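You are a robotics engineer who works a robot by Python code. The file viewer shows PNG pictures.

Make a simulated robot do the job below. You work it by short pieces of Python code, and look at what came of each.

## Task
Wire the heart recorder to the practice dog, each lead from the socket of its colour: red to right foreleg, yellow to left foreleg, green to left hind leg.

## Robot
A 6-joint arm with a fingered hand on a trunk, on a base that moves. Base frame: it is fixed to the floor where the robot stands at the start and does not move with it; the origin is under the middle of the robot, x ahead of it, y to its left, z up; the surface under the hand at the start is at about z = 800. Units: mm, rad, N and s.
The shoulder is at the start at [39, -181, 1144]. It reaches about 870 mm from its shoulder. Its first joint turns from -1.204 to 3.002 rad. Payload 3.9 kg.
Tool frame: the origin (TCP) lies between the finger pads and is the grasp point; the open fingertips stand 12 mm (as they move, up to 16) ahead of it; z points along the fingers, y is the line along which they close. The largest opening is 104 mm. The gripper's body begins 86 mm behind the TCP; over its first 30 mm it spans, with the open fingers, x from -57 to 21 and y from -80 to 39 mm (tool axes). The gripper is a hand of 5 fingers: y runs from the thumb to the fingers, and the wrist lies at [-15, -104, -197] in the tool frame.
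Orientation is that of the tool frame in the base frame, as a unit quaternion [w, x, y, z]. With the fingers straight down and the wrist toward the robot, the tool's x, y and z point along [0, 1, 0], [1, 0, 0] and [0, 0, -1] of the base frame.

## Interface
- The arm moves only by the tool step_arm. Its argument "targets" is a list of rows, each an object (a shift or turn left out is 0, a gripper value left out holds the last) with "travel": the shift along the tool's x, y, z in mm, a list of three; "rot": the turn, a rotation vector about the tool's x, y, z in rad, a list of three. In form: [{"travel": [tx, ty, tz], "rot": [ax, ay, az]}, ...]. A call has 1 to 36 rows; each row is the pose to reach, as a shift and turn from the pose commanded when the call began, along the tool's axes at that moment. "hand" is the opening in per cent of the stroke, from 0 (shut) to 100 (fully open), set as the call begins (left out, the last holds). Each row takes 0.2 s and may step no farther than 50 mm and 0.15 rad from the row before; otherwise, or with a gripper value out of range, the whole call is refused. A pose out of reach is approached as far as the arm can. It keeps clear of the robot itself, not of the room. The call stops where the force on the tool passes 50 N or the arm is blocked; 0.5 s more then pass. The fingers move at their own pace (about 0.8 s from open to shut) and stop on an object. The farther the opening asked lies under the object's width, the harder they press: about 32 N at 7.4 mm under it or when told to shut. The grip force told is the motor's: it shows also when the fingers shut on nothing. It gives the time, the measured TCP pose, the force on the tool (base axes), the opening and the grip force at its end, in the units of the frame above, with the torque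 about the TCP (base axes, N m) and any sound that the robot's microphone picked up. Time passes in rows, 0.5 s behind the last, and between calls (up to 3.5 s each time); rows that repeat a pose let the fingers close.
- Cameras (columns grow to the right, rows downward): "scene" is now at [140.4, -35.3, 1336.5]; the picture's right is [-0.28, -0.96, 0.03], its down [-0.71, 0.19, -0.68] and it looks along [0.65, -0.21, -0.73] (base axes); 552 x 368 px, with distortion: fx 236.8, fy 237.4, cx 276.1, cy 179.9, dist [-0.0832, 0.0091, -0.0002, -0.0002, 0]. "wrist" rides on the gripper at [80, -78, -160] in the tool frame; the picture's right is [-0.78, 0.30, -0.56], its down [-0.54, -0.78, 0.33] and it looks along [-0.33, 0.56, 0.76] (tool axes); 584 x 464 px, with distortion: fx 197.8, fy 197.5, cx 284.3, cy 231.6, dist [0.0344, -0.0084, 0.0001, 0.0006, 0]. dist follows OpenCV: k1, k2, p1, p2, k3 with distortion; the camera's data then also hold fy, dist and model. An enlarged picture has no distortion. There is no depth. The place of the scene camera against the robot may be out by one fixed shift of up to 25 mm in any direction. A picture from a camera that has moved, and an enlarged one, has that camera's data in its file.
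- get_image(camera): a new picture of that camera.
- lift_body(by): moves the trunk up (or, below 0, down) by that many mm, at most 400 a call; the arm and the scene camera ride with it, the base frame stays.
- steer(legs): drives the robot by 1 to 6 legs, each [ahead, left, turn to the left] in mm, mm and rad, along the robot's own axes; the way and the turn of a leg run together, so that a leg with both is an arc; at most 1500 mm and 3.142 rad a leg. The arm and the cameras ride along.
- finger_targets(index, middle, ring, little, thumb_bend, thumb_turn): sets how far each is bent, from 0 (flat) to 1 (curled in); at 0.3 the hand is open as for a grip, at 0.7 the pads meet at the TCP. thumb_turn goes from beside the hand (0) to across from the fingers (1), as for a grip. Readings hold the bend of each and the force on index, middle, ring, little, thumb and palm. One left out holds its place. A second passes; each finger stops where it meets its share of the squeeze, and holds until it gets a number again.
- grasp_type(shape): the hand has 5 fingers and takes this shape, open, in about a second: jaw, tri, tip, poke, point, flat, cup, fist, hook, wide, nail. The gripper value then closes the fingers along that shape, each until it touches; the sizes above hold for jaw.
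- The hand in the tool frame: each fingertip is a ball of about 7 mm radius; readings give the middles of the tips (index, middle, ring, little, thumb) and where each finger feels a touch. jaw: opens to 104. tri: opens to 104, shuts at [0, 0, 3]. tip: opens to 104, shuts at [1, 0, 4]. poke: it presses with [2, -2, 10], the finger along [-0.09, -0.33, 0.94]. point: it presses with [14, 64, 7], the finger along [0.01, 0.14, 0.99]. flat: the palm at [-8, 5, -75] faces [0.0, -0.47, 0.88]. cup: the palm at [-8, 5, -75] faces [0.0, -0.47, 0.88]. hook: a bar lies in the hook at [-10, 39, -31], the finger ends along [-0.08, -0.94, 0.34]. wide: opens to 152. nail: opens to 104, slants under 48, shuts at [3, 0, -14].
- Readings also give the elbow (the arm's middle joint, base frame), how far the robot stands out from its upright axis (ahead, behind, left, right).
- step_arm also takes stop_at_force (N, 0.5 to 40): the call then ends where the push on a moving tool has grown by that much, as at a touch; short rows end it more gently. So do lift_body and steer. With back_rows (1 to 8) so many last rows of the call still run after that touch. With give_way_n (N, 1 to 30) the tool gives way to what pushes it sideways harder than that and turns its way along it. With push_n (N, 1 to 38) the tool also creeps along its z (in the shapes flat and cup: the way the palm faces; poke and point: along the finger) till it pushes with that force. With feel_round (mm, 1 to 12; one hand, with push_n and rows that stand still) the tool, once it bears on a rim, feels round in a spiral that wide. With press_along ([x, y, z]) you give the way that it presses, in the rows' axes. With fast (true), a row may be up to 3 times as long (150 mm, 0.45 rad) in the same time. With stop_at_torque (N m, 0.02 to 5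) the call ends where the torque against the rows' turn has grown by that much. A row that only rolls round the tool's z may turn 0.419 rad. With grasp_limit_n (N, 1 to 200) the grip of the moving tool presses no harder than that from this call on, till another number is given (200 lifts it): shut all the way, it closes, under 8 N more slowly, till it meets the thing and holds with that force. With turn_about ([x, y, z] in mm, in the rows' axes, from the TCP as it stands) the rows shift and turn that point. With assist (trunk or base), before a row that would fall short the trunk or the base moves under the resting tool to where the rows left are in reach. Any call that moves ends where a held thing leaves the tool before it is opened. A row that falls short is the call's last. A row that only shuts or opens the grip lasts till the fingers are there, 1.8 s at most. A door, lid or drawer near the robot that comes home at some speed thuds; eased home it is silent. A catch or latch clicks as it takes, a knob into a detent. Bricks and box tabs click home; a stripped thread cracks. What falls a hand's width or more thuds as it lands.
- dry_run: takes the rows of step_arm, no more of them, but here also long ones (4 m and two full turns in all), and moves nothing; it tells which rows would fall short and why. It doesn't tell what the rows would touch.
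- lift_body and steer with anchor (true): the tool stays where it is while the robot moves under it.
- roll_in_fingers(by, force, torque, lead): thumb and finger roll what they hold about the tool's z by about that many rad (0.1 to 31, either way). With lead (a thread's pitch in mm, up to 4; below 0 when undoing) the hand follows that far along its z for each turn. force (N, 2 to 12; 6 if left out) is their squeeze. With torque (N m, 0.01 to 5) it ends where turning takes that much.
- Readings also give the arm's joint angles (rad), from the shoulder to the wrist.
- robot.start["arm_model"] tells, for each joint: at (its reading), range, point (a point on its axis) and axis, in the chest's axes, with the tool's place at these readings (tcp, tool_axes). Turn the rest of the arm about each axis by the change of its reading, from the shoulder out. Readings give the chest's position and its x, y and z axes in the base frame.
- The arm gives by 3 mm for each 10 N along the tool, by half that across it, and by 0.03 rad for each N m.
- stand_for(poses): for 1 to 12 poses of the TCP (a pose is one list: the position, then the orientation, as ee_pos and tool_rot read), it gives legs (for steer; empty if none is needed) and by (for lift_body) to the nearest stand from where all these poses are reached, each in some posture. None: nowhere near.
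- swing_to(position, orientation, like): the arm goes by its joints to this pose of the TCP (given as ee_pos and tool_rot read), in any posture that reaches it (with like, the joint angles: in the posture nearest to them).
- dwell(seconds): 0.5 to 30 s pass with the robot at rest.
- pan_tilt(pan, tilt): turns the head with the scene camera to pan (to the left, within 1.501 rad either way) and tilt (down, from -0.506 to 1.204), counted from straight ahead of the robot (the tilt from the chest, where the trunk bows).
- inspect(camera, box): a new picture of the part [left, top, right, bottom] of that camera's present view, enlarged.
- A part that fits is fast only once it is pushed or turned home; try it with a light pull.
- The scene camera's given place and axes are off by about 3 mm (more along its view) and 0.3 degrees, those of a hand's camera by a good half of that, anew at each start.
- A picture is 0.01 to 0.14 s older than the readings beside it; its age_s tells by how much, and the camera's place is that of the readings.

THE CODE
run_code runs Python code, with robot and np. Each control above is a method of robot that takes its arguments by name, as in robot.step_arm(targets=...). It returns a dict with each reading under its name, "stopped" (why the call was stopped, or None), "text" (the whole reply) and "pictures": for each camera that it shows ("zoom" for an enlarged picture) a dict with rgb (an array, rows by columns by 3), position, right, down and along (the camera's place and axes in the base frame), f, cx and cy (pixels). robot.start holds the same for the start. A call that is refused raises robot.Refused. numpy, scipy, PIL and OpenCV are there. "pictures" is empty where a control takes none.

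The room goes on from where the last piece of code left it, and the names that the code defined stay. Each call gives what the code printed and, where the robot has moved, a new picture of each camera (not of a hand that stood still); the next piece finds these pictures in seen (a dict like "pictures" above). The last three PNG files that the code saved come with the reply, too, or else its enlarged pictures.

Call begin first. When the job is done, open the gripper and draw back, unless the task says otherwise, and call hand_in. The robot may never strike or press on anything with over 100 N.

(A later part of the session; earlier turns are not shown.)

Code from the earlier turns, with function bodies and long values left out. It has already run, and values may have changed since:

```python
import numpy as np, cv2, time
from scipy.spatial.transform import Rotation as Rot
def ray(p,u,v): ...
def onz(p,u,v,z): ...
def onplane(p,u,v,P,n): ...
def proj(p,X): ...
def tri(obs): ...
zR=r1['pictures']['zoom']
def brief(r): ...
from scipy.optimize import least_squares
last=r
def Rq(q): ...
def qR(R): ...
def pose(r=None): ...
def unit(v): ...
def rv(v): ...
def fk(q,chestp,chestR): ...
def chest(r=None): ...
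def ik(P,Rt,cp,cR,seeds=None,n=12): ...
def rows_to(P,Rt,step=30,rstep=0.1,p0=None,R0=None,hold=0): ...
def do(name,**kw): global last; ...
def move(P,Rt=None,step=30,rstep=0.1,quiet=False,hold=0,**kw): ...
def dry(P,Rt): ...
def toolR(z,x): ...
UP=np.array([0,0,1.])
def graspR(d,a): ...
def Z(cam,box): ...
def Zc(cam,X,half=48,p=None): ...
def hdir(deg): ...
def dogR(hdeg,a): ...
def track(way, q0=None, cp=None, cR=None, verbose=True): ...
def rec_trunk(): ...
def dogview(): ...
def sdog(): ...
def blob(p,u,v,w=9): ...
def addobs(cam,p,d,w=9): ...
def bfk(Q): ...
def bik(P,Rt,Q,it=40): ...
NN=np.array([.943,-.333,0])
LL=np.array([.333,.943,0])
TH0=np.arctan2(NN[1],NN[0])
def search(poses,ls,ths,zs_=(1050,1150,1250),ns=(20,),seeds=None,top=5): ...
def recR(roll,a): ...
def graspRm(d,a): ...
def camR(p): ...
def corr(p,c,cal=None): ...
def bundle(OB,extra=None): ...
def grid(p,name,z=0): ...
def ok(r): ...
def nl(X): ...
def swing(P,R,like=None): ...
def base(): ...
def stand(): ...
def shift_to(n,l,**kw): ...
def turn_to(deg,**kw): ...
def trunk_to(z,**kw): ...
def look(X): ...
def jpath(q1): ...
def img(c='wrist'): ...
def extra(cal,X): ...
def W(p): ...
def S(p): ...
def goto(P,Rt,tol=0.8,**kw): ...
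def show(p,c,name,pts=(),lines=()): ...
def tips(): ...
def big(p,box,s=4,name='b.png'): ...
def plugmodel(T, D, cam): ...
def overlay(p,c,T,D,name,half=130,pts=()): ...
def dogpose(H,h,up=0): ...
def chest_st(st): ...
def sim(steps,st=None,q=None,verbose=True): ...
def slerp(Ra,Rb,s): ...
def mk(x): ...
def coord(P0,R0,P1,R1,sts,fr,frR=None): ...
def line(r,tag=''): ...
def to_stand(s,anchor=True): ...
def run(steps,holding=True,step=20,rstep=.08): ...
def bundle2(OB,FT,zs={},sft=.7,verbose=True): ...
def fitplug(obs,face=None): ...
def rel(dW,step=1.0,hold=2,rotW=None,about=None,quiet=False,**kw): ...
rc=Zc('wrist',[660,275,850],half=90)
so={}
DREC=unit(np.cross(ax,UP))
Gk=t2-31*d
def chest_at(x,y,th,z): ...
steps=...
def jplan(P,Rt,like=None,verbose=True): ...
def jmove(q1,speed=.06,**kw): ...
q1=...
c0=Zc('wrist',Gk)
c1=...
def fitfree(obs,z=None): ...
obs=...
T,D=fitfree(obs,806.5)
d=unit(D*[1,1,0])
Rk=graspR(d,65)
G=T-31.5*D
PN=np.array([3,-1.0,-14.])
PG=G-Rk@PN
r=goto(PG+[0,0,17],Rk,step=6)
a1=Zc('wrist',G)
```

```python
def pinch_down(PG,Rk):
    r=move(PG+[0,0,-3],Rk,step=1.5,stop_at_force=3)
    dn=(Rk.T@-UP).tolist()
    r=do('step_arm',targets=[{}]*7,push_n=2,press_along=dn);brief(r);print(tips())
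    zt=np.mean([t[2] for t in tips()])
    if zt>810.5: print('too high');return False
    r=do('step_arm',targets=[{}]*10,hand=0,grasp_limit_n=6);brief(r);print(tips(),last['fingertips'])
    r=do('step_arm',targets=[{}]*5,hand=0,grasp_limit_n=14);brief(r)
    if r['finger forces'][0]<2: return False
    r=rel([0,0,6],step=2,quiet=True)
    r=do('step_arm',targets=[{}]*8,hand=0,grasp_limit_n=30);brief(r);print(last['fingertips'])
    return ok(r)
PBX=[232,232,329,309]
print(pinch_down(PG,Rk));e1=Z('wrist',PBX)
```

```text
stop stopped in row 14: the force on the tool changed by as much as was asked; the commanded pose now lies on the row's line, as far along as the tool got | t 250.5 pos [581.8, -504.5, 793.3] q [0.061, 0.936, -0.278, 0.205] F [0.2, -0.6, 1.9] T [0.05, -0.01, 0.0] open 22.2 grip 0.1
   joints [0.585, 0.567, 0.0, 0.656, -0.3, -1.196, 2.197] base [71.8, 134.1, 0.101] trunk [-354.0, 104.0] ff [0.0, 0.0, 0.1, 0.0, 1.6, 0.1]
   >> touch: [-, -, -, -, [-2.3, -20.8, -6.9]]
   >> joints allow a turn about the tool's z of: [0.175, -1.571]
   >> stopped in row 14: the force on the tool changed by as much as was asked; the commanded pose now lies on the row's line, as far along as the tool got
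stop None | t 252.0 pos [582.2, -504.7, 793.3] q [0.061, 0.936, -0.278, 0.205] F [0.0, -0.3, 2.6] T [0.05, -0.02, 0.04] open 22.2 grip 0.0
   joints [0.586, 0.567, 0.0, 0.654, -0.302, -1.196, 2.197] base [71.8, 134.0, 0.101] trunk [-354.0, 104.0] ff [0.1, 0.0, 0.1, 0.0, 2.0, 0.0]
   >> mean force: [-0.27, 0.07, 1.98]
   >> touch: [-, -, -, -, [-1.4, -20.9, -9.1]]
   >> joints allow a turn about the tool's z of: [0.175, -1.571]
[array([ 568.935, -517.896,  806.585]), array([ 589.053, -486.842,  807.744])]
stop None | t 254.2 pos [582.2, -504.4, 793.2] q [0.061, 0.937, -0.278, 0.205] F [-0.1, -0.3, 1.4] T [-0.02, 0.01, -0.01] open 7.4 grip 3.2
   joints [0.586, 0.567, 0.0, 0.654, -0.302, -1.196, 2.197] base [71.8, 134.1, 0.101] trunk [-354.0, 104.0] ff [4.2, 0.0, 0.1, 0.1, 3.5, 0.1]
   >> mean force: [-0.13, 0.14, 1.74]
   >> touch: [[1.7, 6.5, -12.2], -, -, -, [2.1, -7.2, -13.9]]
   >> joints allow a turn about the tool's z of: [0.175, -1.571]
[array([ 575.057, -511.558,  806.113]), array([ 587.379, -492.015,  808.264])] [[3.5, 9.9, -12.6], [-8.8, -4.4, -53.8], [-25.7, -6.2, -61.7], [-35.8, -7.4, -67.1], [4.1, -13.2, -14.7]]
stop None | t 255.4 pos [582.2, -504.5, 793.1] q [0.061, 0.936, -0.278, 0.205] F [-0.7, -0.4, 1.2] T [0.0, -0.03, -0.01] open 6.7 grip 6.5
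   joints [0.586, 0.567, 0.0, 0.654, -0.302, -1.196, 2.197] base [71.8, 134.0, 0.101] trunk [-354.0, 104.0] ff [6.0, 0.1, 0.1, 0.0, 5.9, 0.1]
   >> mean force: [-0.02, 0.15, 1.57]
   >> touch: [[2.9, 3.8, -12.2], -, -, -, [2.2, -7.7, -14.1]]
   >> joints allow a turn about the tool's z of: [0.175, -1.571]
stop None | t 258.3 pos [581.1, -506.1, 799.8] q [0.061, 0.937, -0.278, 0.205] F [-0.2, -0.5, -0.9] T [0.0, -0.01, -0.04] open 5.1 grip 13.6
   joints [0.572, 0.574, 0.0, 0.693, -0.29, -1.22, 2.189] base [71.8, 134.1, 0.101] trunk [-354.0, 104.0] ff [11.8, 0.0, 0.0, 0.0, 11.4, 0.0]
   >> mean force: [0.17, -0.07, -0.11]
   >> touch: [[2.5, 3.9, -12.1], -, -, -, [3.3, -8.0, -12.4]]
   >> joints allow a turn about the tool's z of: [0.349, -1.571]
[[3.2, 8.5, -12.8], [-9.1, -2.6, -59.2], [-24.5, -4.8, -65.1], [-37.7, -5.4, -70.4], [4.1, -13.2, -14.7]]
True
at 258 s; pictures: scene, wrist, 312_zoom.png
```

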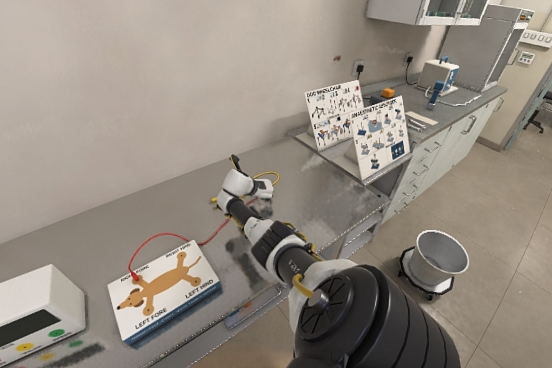

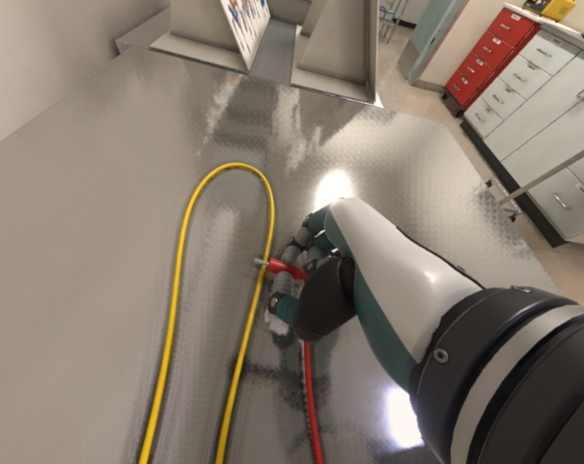

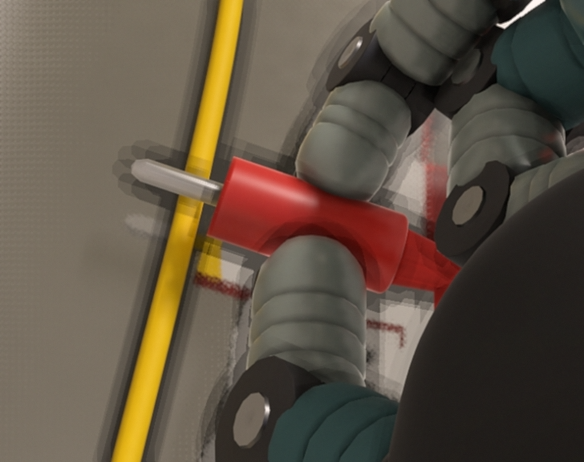

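```python
P,R=pose();Rr=recR(35,65)
def T3(n,l,z): return NN*n+LL*l+UP*z
steps=[('arm',P+[-10,15,70],R),('anchor',[20,150,25,1330]),('arm',T3(620,-250,950),slerp(R,Rr,.5)),('anchor',[20,150,10,1330]),('arm',T3(540,-250,980),Rr),('anchor',[30,150,0,1330]),('arm',T3(470,-260,990),Rr)]
w=sim(steps+[('ride',[35,950,0,1330]),('arm',so['R']-80*DREC,Rr),('arm',so['R']-14*DREC,Rr)])
```

```text
arm [  23.1  150.4   25.2 1248.8] tcp [ 702. -273.  870.] q [ 0.45  0.65  0.    1.07 -0.17 -1.5   2.13] margin 0.51 sv 0.24 jump 0.22 elbow [ 325. -132. 1022.] lowest over table 1021
anchor [  20.  150.   25. 1330.] tcp [ 702. -273.  870.] q [ 0.56  0.54  0.    0.65 -0.32 -1.19  2.22] margin 0.60 sv 0.18 jump 0.17 elbow [ 337.  -92. 1106.] lowest over table 1047
arm [  20.  150.   25. 1330.] tcp [ 620. -250.  950.] q [-0.14  1.04  0.    1.66  0.53 -1.45  2.5 ] margin 0.50 sv 0.17 jump 0.35 elbow [ 232. -268. 1163.] lowest over table 1090
anchor [  20.  150.   10. 1330.] tcp [ 620. -250.  950.] q [ 0.43  0.45  0.    1.37 -0.01 -1.56  1.96] margin 0.42 sv 0.24 jump 0.18 elbow [ 236. -145. 1074.] lowest over table 9999
arm [  20.  150.   10. 1330.] tcp [ 540. -250.  980.] q [-0.04  0.99  0.    1.85  0.77 -1.41  2.32] margin 0.40 sv 0.19 jump 0.29 elbow [ 132. -297. 1149.] lowest over table 9999
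anchor [  30.  150.    0. 1330.] tcp [ 540. -250.  980.] q [ 0.31  0.53  0.    1.72  0.44 -1.67  1.95] margin 0.34 sv 0.25 jump 0.18 elbow [ 154. -202. 1070.] lowest over table 9999
arm [  30.  150.    0. 1330.] tcp [ 470. -260.  990.] q [-0.01  0.86  0.    2.01  0.7  -1.55  2.22] margin 0.36 sv 0.20 jump 0.20 elbow [  67. -284. 1117.] lowest over table 9999
ride [  35.  950.    0. 1330.] tcp [475. 540. 990.] q [-0.01  0.86  0.    2.01  0.7  -1.55  2.22] margin 0.46 sv 0.20 jump 0.00 elbow [  72.  516. 1117.] lowest over table 9999
arm [  35.  950.    0. 1330.] tcp [478. 557. 843.] q [-0.    0.48  0.    1.66  0.37 -1.32  1.96] margin 0.48 sv 0.24 jump 0.10 elbow [  74.  613. 1039.] lowest over table 9999
arm [  35.  950.    0. 1330.] tcp [544. 552. 843.] q [ 0.25  0.39  0.    1.39  0.3  -1.31  1.84] margin 0.54 sv 0.41 jump 0.15 elbow [ 148.  639. 1043.] lowest over table 9999
at 258 s; pictures: none, as the robot has not moved
```

```python
steps=[('arm',P+[-10,15,70],R),('anchor',[20,150,25,1330]),('arm',T3(620,-225,950),slerp(R,Rr,.5)),('anchor',[20,150,10,1330]),('arm',T3(540,-235,980),Rr),('anchor',[30,150,0,1330]),('arm',T3(470,-240,990),Rr),('ride',[30,420,0,1330])]
run(steps)
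look(T3(560,150,850))
```

```text
arm stop None pos [569.6, -489.8, 867.9] F [-0.3, 0.2, 0.2] ff 12.1 11.6 q [ 0.44  0.65  0.    1.1  -0.17 -1.52  2.13] stand [  23.1  150.4   25.2 1248.7] []
anchor stop None pos [570.8, -488.0, 868.2] F [0.2, -0.3, -0.7] ff 12.1 11.7 q [ 0.5   0.55  0.    0.74 -0.3  -1.24  2.22] stand [  23.1  150.4   25.2 1330.7] []
arm stop None pos [508.7, -418.8, 951.5] F [-1.2, -0.5, 0.2] ff 18.1 16.5 q [-0.13  1.01  0.    1.73  0.49 -1.53  2.53] stand [  23.1  150.4   25.2 1329.5] []
anchor stop None pos [508.9, -419.9, 952.0] F [0.0, 0.3, 0.2] ff 11.9 12.0 q [ 0.42  0.41  0.    1.43 -0.06 -1.61  1.97] stand [  23.8  154.1    9.9 1330.3] []
arm stop None pos [430.7, -402.0, 978.2] F [0.1, 0.0, -0.3] ff 11.9 11.8 q [-0.04  0.96  0.    1.9   0.73 -1.45  2.35] stand [  23.8  154.1    9.9 1329.6] []
anchor stop None pos [429.8, -401.0, 979.0] F [0.0, 0.3, -1.0] ff 11.9 12.3 q [ 0.33  0.48  0.    1.72  0.38 -1.7   1.94] stand [  23.3  152.6    0.1 1328.9] []
arm stop None pos [363.2, -383.6, 989.2] F [-0.6, -0.2, 0.2] ff 12.1 12.2 q [ 0.05  0.75  0.    2.02  0.61 -1.64  2.18] stand [  23.3  152.6    0.1 1328.9] []
ride stop None pos [457.0, -137.7, 989.2] F [0.0, 0.2, -0.7] ff 12.5 11.8 q [ 0.05  0.75  0.    2.02  0.62 -1.64  2.18] stand [  32.1  413.4   -0.5 1329. ] []
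at 277 s; pictures: scene, wrist
```

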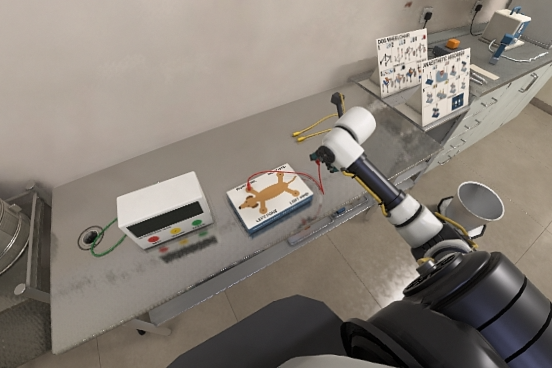

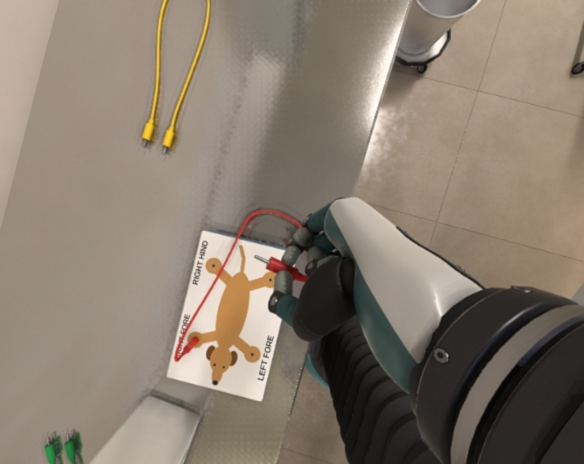

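```python
run([('ride',[33,700,0,1330])]);look(T3(560,250,850))
p1=Zc('scene',T3(520,230,880),half=90)
```

```text
ride stop None pos [552.7, 133.7, 990.1] F [0.1, 1.1, -0.4] ff 12.0 11.7 q [ 0.04  0.76  0.    2.02  0.62 -1.63  2.18] stand [  29.1  702.5   -0.1 1329.7] []
at 280 s; pictures: scene, wrist, 327_zoom.png
```

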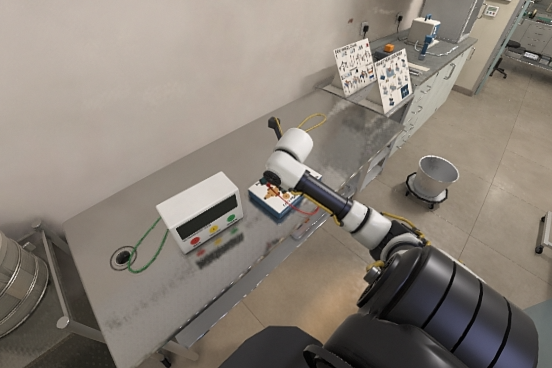

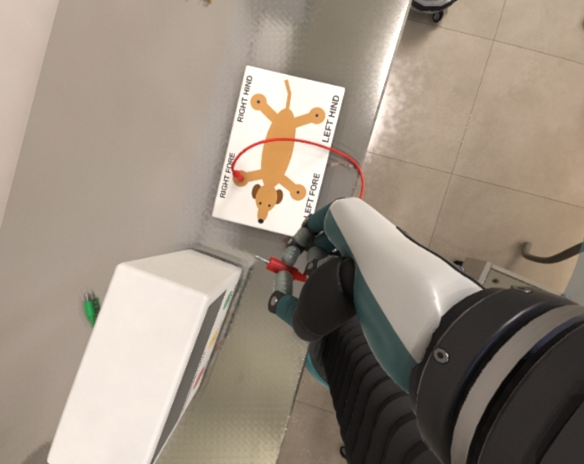

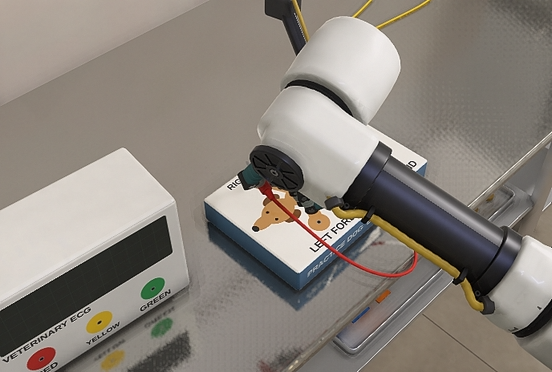

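```python
if run([('ride',[38,950,0,1330])]):
    look(so['R'])
    f0=Zc('wrist',so['R'],half=70);s0=Zc('scene',so['Y'],half=60)
    Tt=np.array([31.5,-1.5,0.]);Dt=unit([.906,0,.423])
    run([('arm',so['R']-60*DREC+[0,0,60]-Rr@Tt,Rr),('arm',so['R']-45*DREC-Rr@Tt,Rr)],step=12)
    e1=Z('wrist',PBX);f1=Zc('wrist',so['R']);s1=Zc('scene',so['R']-30*DREC,half=46)
```

```text
ride stop None pos [644.6, 365.1, 991.8] F [0.8, 0.3, 0.6] ff 12.1 11.6 q [ 0.04  0.76  0.    2.02  0.62 -1.63  2.18] stand [  37.8  947.3   -0.3 1329.7] []
arm stop None pos [630.1, 374.9, 890.8] F [-0.2, -0.1, -0.4] ff 12.3 11.7 q [-0.06  0.57  0.    1.87  0.42 -1.44  2.06] stand [  37.8  947.8   -0.1 1330.1] []
arm stop None pos [644.0, 367.2, 832.4] F [-1.4, -0.1, 1.2] ff 13.3 12.7 q [ 0.01  0.44  0.    1.65  0.32 -1.32  1.94] stand [  37.8  947.8   -0.1 1330.1] []
at 287 s; pictures: scene, wrist, 337_zoom.png, 339_zoom.png, 341_zoom.png
```

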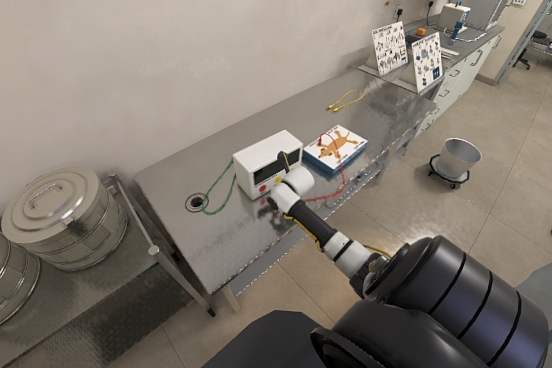

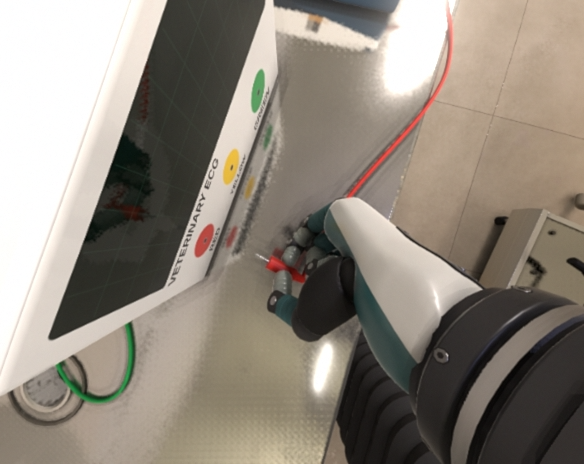

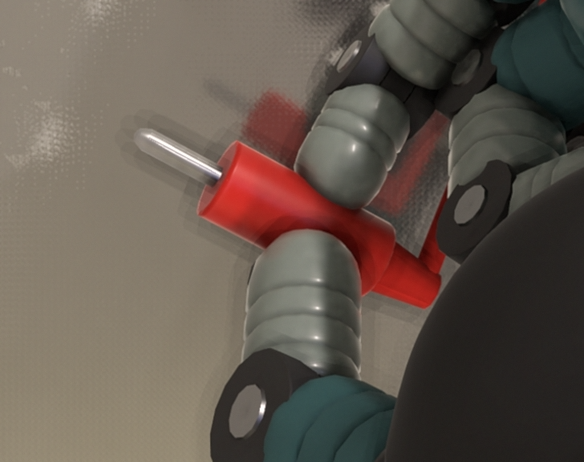

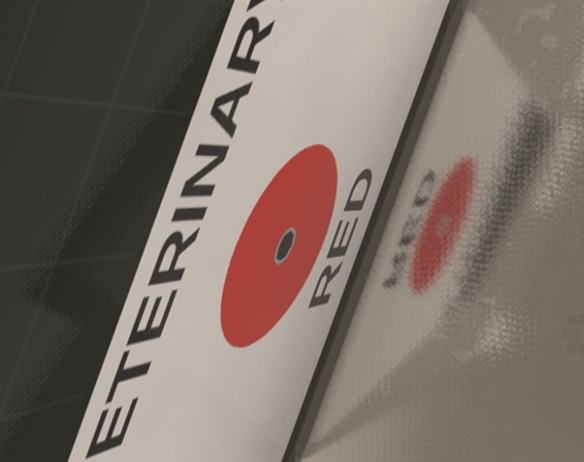

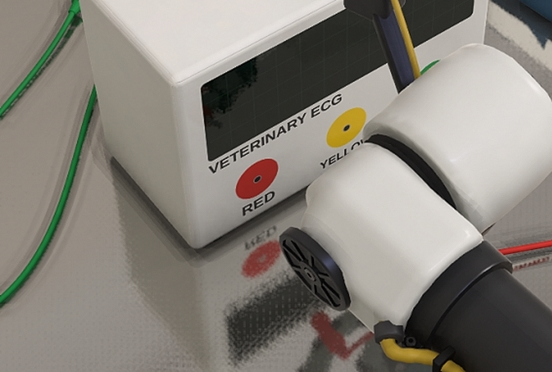

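```python
big(e1,[120,110,300,250],5,'b1.png')
hr=blob(f1,285,246,14);hs=blob(s1,258,179,6)
print(tri([(W(f1),*hr),(S(s1),*hs)]),tri([(W(f1),*hr),(W(rc),334,207)]),tri([(W(f1),*hr),(W(rc),334,207),(S(s1),*hs),(S(zR),224,236)]),so['R'])
Tt,Dt=fitplug([(W(e1),0,136,133,.3),(W(e1),14,218,178,.3),(W(e1),52,435,290,.5)],face=.27)
P,R=pose();print(R@Dt,DREC,np.degrees(np.arccos(R@Dt@DREC)))
```

```text
(array([709.577, 332.685, 842.894]), [0.89, 0.89]) (array([709.693, 333.209, 843.27 ]), [0.81, 0.81]) (array([709.16 , 333.064, 843.492]), [1.1, 0.59, 0.75, 0.25]) [709.542 333.66  843.093]
tip [34.856 -3.756 -9.773] dir [ 0.994 -0.014  0.106] a 83.9 side -0.8 pinch s 31.5 face 0.26 res [-0.6 -0.   1.  -0.4 -0.1 -0.5  0.1  2.3 -1.1 -0.2]
[ 0.798 -0.539  0.27 ] [ 0.915 -0.403  0.   ] 18.666476137794913
at 287 s; pictures: b1.png
```

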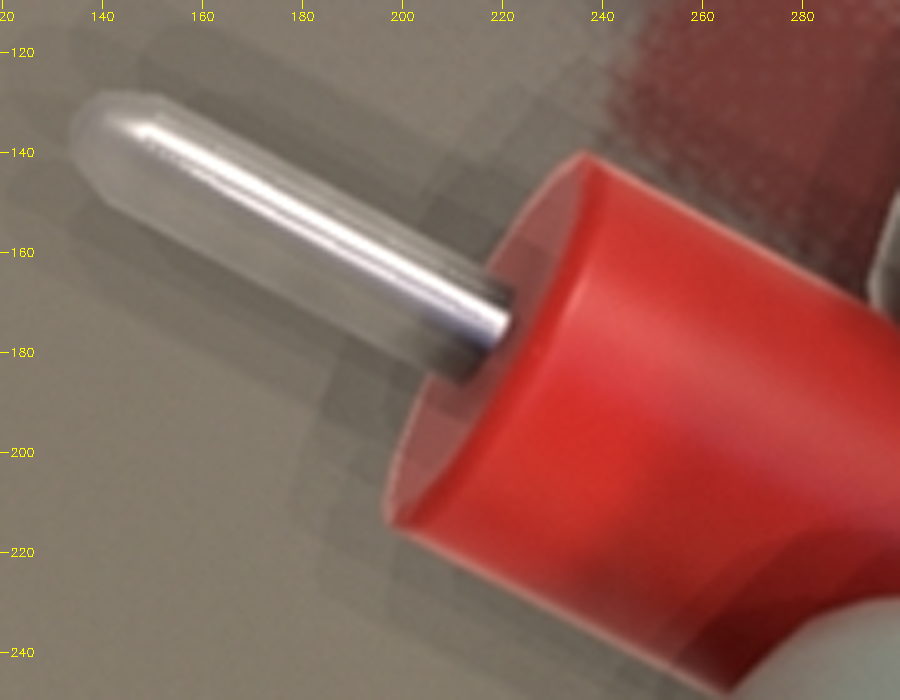

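```python
import re,json
def touch_c(n=3):
    cs=[]
    for i in range(n):
        r=do('dwell',seconds=.5);l=[l for l in r['text'].split('\n') if l.startswith('touch')][0]
        t=json.loads(l.split(':',1)[1].replace('-,','null,').replace(' -]',' null]'));cs.append((np.array(t[0])+t[4])/2)
    return np.mean(cs,0)
def fitplug(obs,face=None,c=None):
    P,R=pose()
    def un(x): return x[:3],unit([np.cos(x[4])*np.sin(x[3]),np.sin(x[4]),np.cos(x[4])*np.cos(x[3])])
    def f(x):
        T,D=un(x);res=[]
        for p,s,u,v,sg in obs:
            X=P+R@(T-s*D);res+=list((proj(p,X)-[u,v])/p['f']*np.linalg.norm(X-p['position'])/sg)
        e=c-T;res+=list((e-D*(e@D))/.6)
        if face is not None: res.append((-(R@D)@unit(P+R@(T-14*D)-obs[0][0]['position'])-face)/.03)
        return np.array(res)
    o=least_squares(f,np.r_[[33,-2,-5],1.2,0]);T,D=un(o.x)
    print('c',c,'tip',T,'dir',D,'a %.1f side %.1f'%(np.degrees(o.x[3]),np.degrees(o.x[4])),'pinch s %.1f'%((T-c)@D),'face %.2f'%(-(R@D)@unit(P+R@(T-14*D)-obs[0][0]['position'])),'res',o.fun.round(1))
    return T,D
c=touch_c();e1=Z('wrist',PBX)
Tt,Dt=fitplug([(W(e1),0,135.5,133.5,.3),(W(e1),14,217,177.5,.3),(W(e1),52,435,290,.6)],face=.29,c=c)
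HR=np.array([709.5,333.0,843.1])
Rr=recR(35,62)
r=move(HR-15*DREC-Rr@Tt,Rr,step=6)
r=move(HR-4*DREC-Rr@Tt,Rr,step=3,stop_at_force=4)
HB=[222,220,319,297]
e2=Z('wrist',HB);P,R=pose();print(P+R@Tt-HR);show(e2,'w','c1.png',[HR,P+R@Tt]);big(e2,[110,150,250,255],7,'b1.png')
```

```text
c [  2.7    -1.183 -10.85 ] tip [34.254 -0.634 -8.031] dir [ 0.994 -0.002  0.105] a 84.0 side -0.1 pinch s 31.7 face 0.26 res [-0.1  0.2  0.7  0.4 -1.8 -0.  -0.1 -1.   0.9 -1.1]
stop None | t 290.2 pos [676.1, 358.6, 823.3] q [-0.236, 0.891, -0.262, 0.287] F [0.1, 0.6, 0.4] T [-0.02, 0.0, 0.01] open 3.4 grip 13.5
   joints [0.099, 0.377, 0.0, 1.52, 0.253, -1.239, 1.934] base [351.2, 881.1, -0.342] trunk [-433.0, 25.0] ff [13.3, 0.0, 0.0, 0.0, 13.0, 0.0]
   >> touch: [[3.1, 4.0, -12.2], -, -, -, [3.1, -5.8, -10.6]]
   >> joints allow a turn about the tool's z of: [1.571, -1.222]
stop None | t 291.6 pos [687.2, 358.8, 821.8] q [-0.24, 0.89, -0.264, 0.284] F [0.2, -0.1, 0.5] T [0.0, 0.02, -0.02] open 3.4 grip 13.9
   joints [0.14, 0.361, 0.0, 1.482, 0.25, -1.25, 1.92] base [351.2, 881.1, -0.342] trunk [-433.0, 25.0] ff [13.3, 0.0, 0.1, 0.0, 12.9, 0.0]
   >> touch: [[3.2, 3.7, -12.4], -, -, -, [3.3, -7.5, -10.9]]
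   >> joints allow a turn about the tool's z of: [1.571, -1.222]
[-3.211  3.281 -2.148]
at 292 s; pictures: scene, wrist, c1.png, b1.png
```

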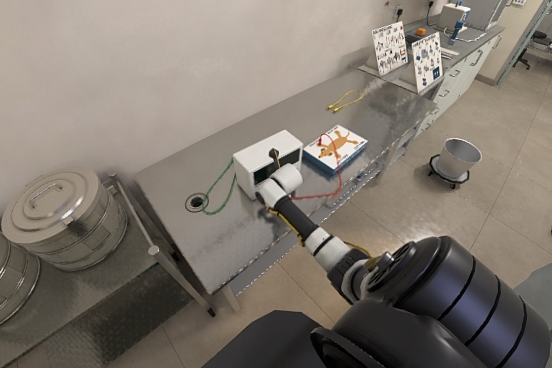

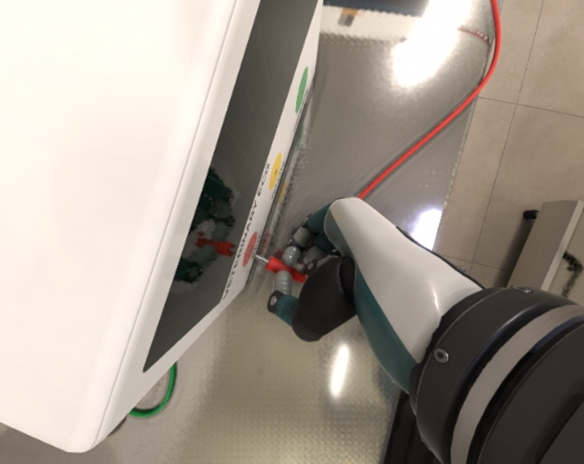

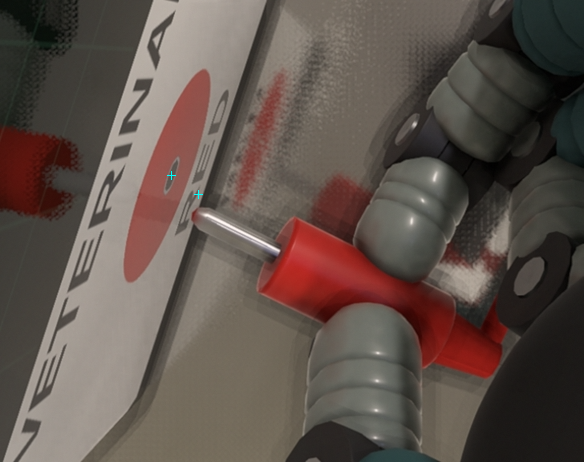

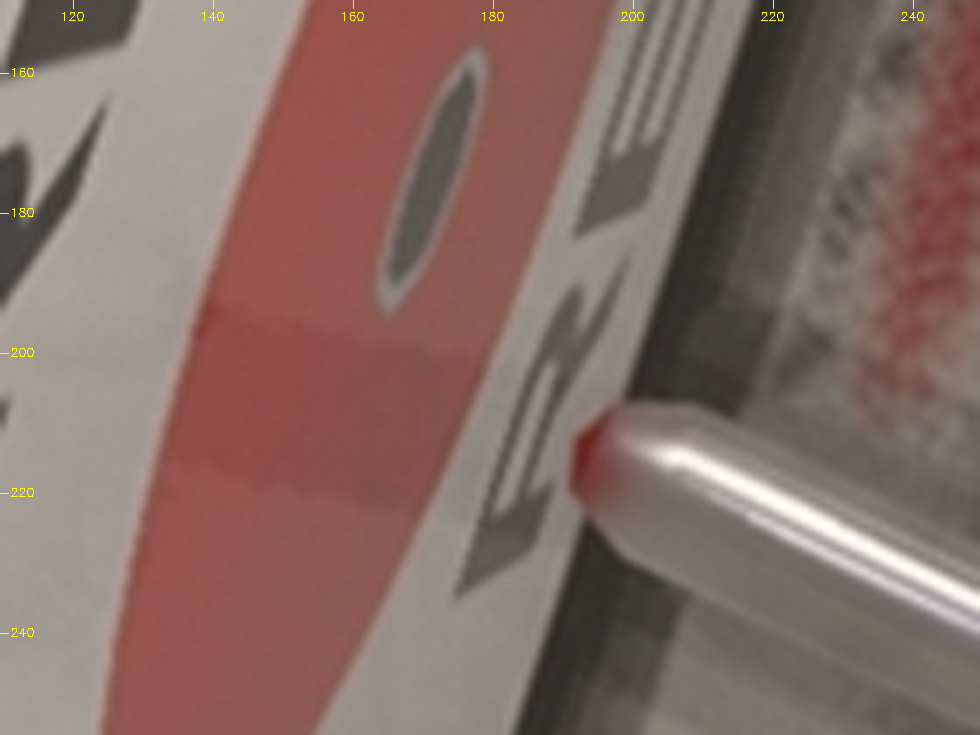

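```python
RC0=pose(robot.start)[1].T@camR(robot.start['pictures']['wrist']);u_,s_,vt_=np.linalg.svd(RC0);RC0=u_@vt_
print(RC0.T, pose(robot.start)[1].T@(robot.start['pictures']['wrist']['position']-pose(robot.start)[0]))
CT=np.array([80,-78,-160.])
def ppose(p):
    R=camR(p)@RC0.T;u_,s_,vt_=np.linalg.svd(R);R=u_@vt_;return p['position']-R@CT,R
print(ppose(e2)[0],pose()[0],Rot.from_matrix(ppose(e2)[1].T@pose()[1]).as_rotvec())
def fitp(p,tip,sh,end,face,c):
    P,R=ppose(p);q=W(p);obs=[(0,tip,.2),(14,sh,.3)]+([(52,end,.6)] if end else [])
    def un(x): return x[:3],unit([np.cos(x[4])*np.sin(x[3]),np.sin(x[4]),np.cos(x[4])*np.cos(x[3])])
    fc=lambda T,D:-(R@D)@unit(P+R@(T-14*D)-q['position'])
    def f(x):
        T,D=un(x);res=[]
        for s,uv,sg in obs:
            X=P+R@(T-s*D);res+=list((proj(q,X)-uv)/q['f']*np.linalg.norm(X-q['position'])/sg)
        e=c-T;res+=list((e-D*(e@D))/.7)
        if face is not None: res.append((fc(T,D)-face)/.03)
        return np.array(res)
    o=least_squares(f,np.r_[[33,-2,-5],1.2,0]);T,D=un(o.x)
    print('tip',T,'dir',D,'a %.1f side %.1f'%(np.degrees(o.x[3]),np.degrees(o.x[4])),'pinch s %.1f'%((T-c)@D),'face %.2f'%fc(T,D),'res',o.fun.round(1))
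    return T,D
def offset(p,H,huv,T,axis):
    # what the tip has to travel to reach the hole, split along and across the socket's axis
    P,R=ppose(p);o,dr=ray(W(p),*huv);Hh=o+dr*((H-o)@dr);e=Hh-(P+R@T);a=e@axis;lat=e-a*axis
    v=unit(dr-axis*(dr@axis));print('along %.1f  away from camera %.1f  sideways %.1f   (hole vs model %s)'%(a,lat@v,lat@np.cross(axis,v),(Hh-H).round(1)));return a,lat,v
c=np.array([3,-1.3,-11.2])
Tt,Dt=fitp(e2,(193,213),(277.5,254),(494,360),.29,c)
a_,lat,v=offset(e2,HR,(171.5,175.5),Tt,DREC)
r=rel(lat+DREC*(a_-2),step=1,hold=2)
e2=Z('wrist',HB);big(e2,[130,160,270,265],7,'b1.png')
```

```text
[[-0.775  0.298 -0.558]
 [-0.537 -0.776  0.332]
 [-0.334  0.556  0.761]] [  80.1  -77.8 -159.2]
[687.165 358.636 823.116] [687.2 358.8 821.8] [ 0.002 -0.002 -0.003]
tip [33.323 -3.278 -7.451] dir [ 0.992 -0.039  0.122] a 83.0 side -2.2 pinch s 30.6 face 0.26 res [ 0.3  0.1  0.2 -0.  -1.  -0.9  0.   1.1 -0.  -1. ]
along 4.7  away from camera -0.7  sideways -4.1   (hole vs model [-0.1  0.  -0. ])
stop None | t 293.0 pos [689.0, 353.7, 824.6] q [-0.24, 0.889, -0.265, 0.286] F [-0.4, 0.6, -1.3] T [-0.01, -0.02, 0.01] open 3.4 grip 13.5
   joints [0.154, 0.368, 0.0, 1.463, 0.258, -1.243, 1.913] base [351.2, 881.1, -0.342] trunk [-433.0, 25.0] ff [13.3, 0.0, 0.0, 0.0, 12.8, 0.1]
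   >> mean force: [-0.14, 0.04, 0.08]
   >> touch: [[2.6, 3.9, -12.2], -, -, -, [3.2, -7.8, -9.7]]
   >> joints allow a turn about the tool's z of: [1.396, -1.222]
at 293 s; pictures: scene, wrist, b1.png
```

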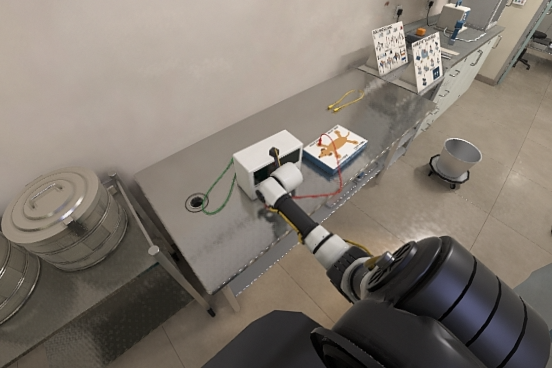

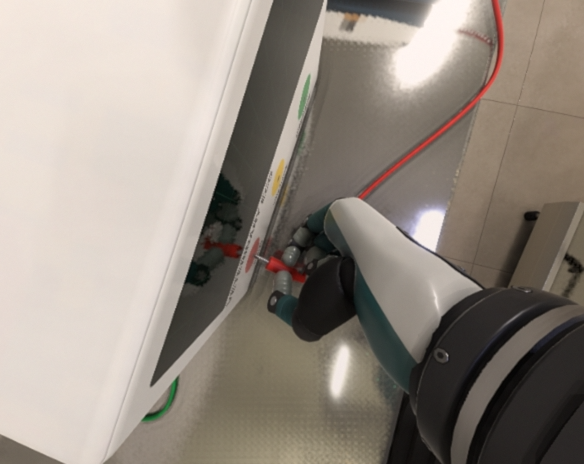

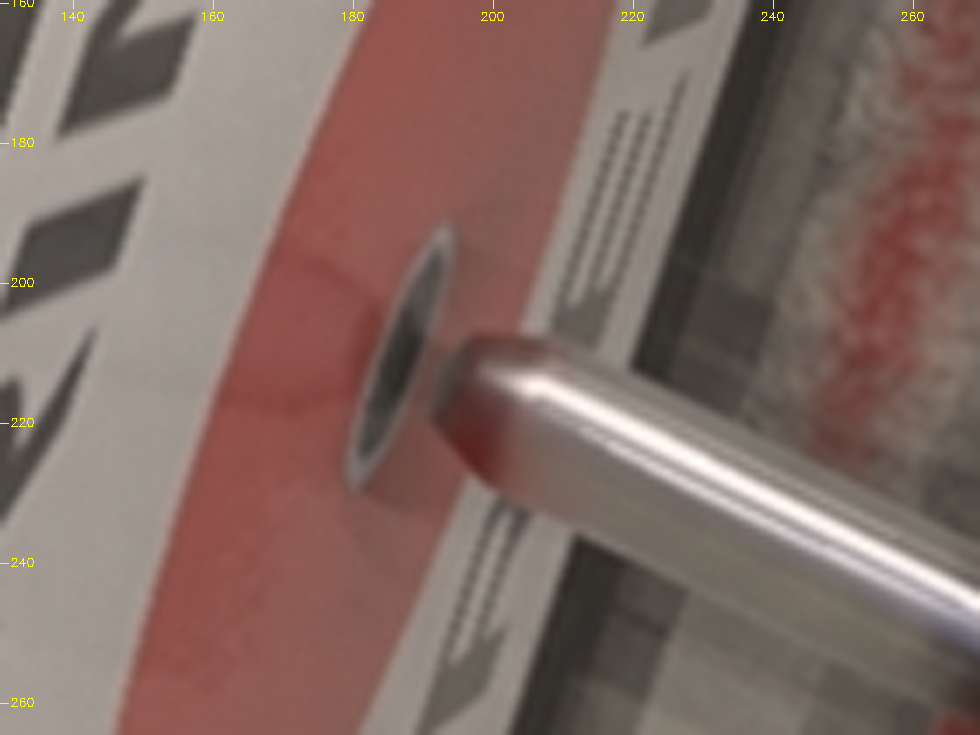

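```python
offset(e2,HR,(187,210.5),Tt,DREC)
r=rel(DREC*4.2,step=.5,hold=3)
e2=Z('wrist',HB);big(e2,[150,170,310,290],6,'b1.png')
```

```text
along 1.2  away from camera 1.2  sideways -0.1   (hole vs model [-0.7 -0.4 -0.2])
stop None | t 295.5 pos [691.1, 353.0, 823.4] q [-0.241, 0.889, -0.265, 0.285] F [-3.3, 1.5, -1.5] T [0.0, -0.03, -0.06] open 1.8 grip 29.7
   joints [0.161, 0.365, 0.0, 1.454, 0.255, -1.243, 1.911] base [351.2, 881.1, -0.344] trunk [-433.0, 25.0] ff [27.4, 0.1, 0.1, 0.0, 25.8, 0.1]
   >> mean force: [-3.68, 0.93, -0.82]
   >> touch: [[1.3, 3.4, -9.7], -, -, -, [1.8, -6.3, -9.1]]
   >> joints allow a turn about the tool's z of: [1.396, -1.222]
at 296 s; pictures: scene, wrist, b1.png
```

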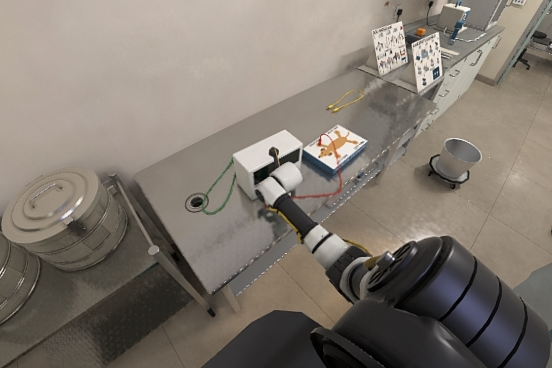

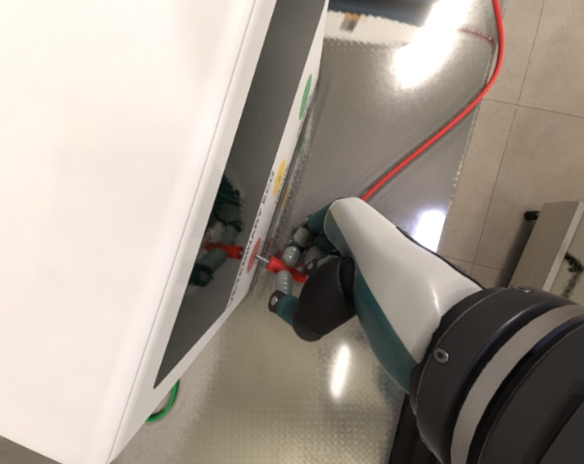

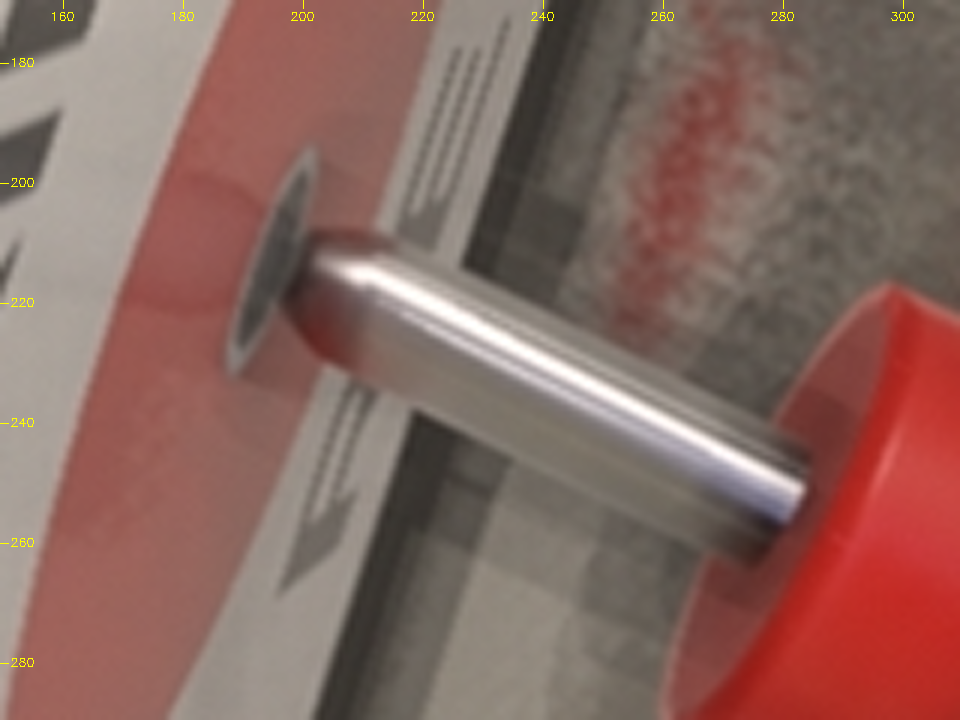

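```python
r=rel(-DREC*3.5,step=1,hold=0,quiet=True)
r=rel(-3*v,step=1,hold=2,quiet=True)
e1=Z('wrist',HB);big(e1,[150,170,310,290],6,'b0.png')
r=rel(DREC*3.5,step=.5,hold=3)
e2=Z('wrist',HB);big(e2,[150,170,310,290],6,'b1.png')
```

```text
stop None | t 300.5 pos [691.4, 350.9, 828.5] q [-0.239, 0.89, -0.264, 0.286] F [-0.8, -1.0, -0.2] T [0.03, -0.01, -0.03] open 0.4 grip 13.4
   joints [0.162, 0.37, 0.0, 1.461, 0.26, -1.25, 1.913] base [351.2, 881.1, -0.342] trunk [-433.0, 25.0] ff [19.2, 0.0, 0.1, 0.0, 17.7, 0.0]
   >> mean force: [-1.89, 0.37, -0.43]
   >> touch: [[0.5, 4.6, -8.3], -, -, -, [-0.4, -7.2, -8.8]]
   >> joints allow a turn about the tool's z of: [1.396, -1.222]
at 301 s; pictures: scene, wrist, b0.png, b1.png
```

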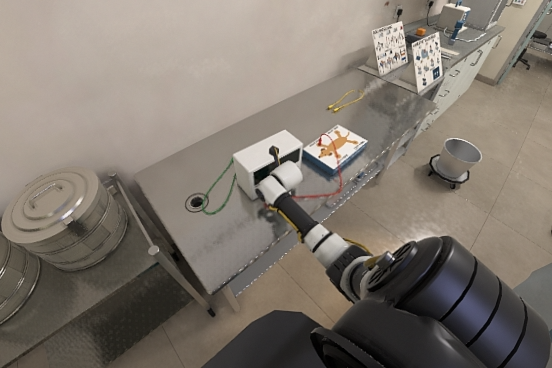

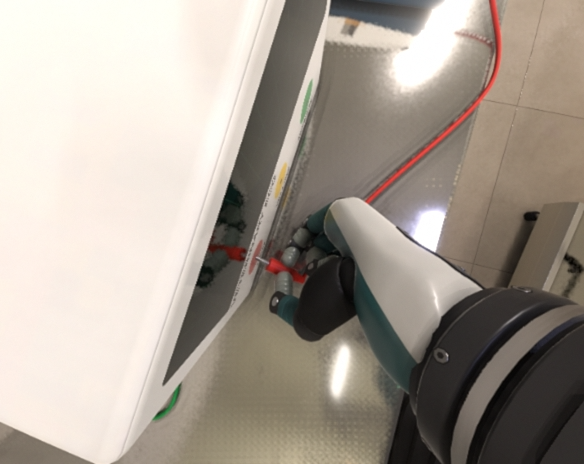

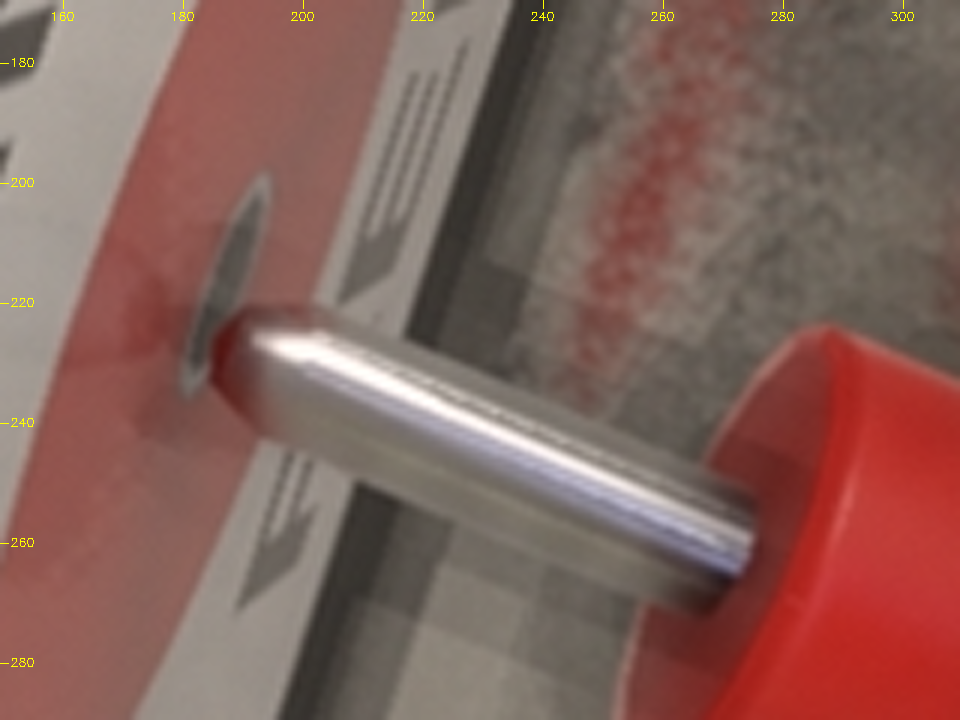

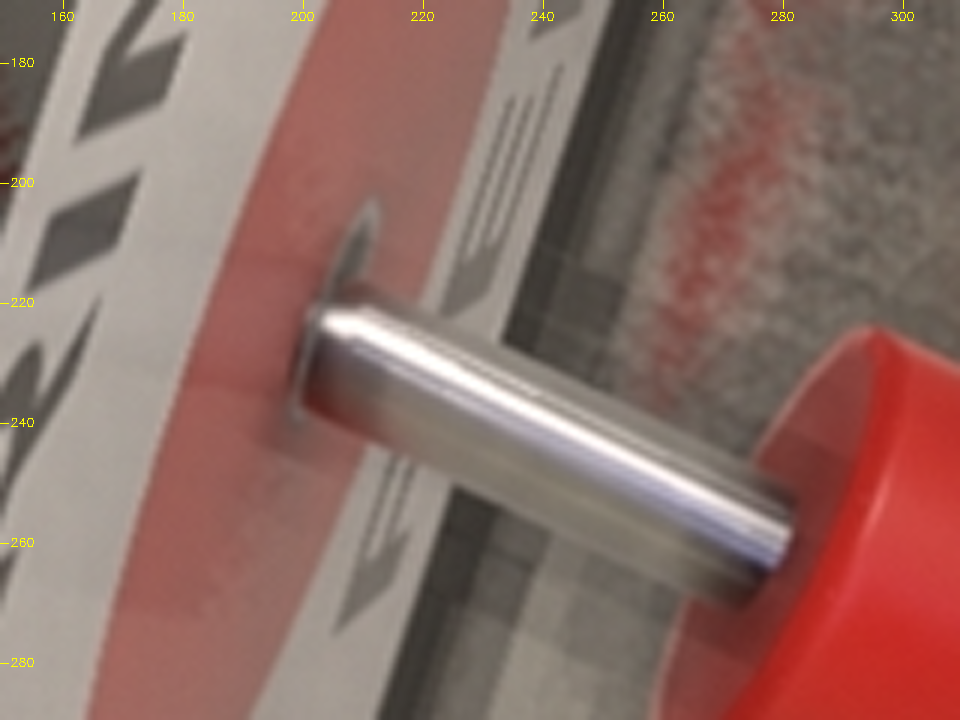

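```python
print(last['fingertips'],last['bend'])
c=touch_c(2);print(c,last['opening'],last['finger forces'],last['fingertips'])
e2=Z('wrist',HB)
```

```text
[[4.3, 7.2, -12.4], [-9.0, -1.7, -60.0], [-26.7, -3.9, -66.3], [-36.8, -4.9, -70.6], [1.7, -12.0, -13.9]] [0.75, 1.0, 1.0, 1.0, 0.5, 1.0]
[ 0.9  -1.85 -9.35] 0.5 [14.9, 0.1, 0.0, 0.0, 13.7, 0.1] [[4.3, 7.2, -12.4], [-9.1, -2.0, -59.2], [-24.9, -4.1, -64.5], [-36.7, -6.1, -70.4], [1.7, -12.0, -13.9]]
at 302 s; pictures: scene, wrist, 365_zoom.png
```

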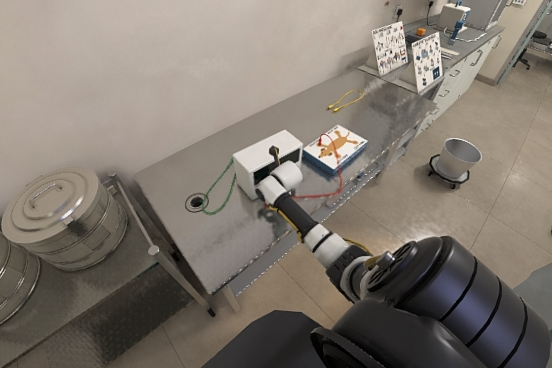

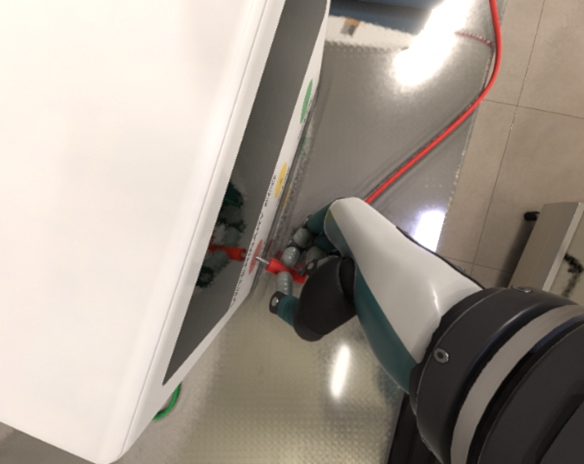

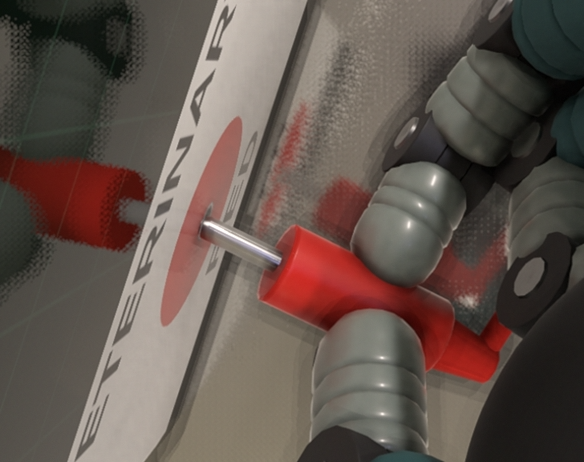

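```python
def axis_err(H,axis,p,c):
    P,R=ppose(p);e=H-(P+R@c);a=e@axis;lat=e-a*axis;print('pinch to hole: along %.1f'%a,'across',lat.round(1),'%.1f'%np.linalg.norm(lat));return a,lat
a_,lat=axis_err(HR,DREC,e2,c)
r=rel(lat*.5,step=.6,hold=3)
e0=Z('wrist',HB)
r=rel(lat*.5+DREC*.3,step=.6,hold=3)
c=touch_c(2);e2=Z('wrist',HB);axis_err(HR,DREC,e2,c)
```

```text
pinch to hole: along 28.3 across [-2.4 -5.5  9.2] 10.9
stop None | t 304.2 pos [690.8, 349.3, 829.5] q [-0.24, 0.89, -0.265, 0.283] F [-2.8, 0.3, -3.2] T [0.07, 0.02, -0.08] open 0.0 grip 29.8
   joints [0.164, 0.379, 0.0, 1.466, 0.269, -1.262, 1.913] base [351.2, 881.1, -0.344] trunk [-433.0, 25.0] ff [29.8, 0.0, 0.0, 0.0, 27.9, 0.0]
   >> mean force: [-2.24, 0.32, -2.38]
   >> touch: [[2.3, 2.0, -8.8], -, -, -, [1.5, -8.0, -7.8]]
   >> joints allow a turn about the tool's z of: [1.396, -1.222]
stop None | t 306.9 pos [689.7, 344.2, 835.1] q [-0.24, 0.89, -0.264, 0.283] F [-1.2, -0.7, -3.4] T [0.04, 0.06, 0.02] open 0.0 grip 30.2
   joints [0.166, 0.389, 0.0, 1.477, 0.279, -1.272, 1.913] base [351.2, 881.1, -0.342] trunk [-433.0, 25.0] ff [30.4, 0.0, 0.0, 0.1, 31.6, 0.0]
   >> mean force: [-0.67, 0.91, -3.39]
   >> touch: [[3.0, 3.2, -8.8], -, -, -, [0.7, -8.0, -8.2]]
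   >> joints allow a turn about the tool's z of: [1.396, -1.222]
pinch to hole: along 26.1 across [-0.6 -1.5  1.2] 2.0
at 308 s; pictures: scene, wrist, 368_zoom.png, 372_zoom.png
```

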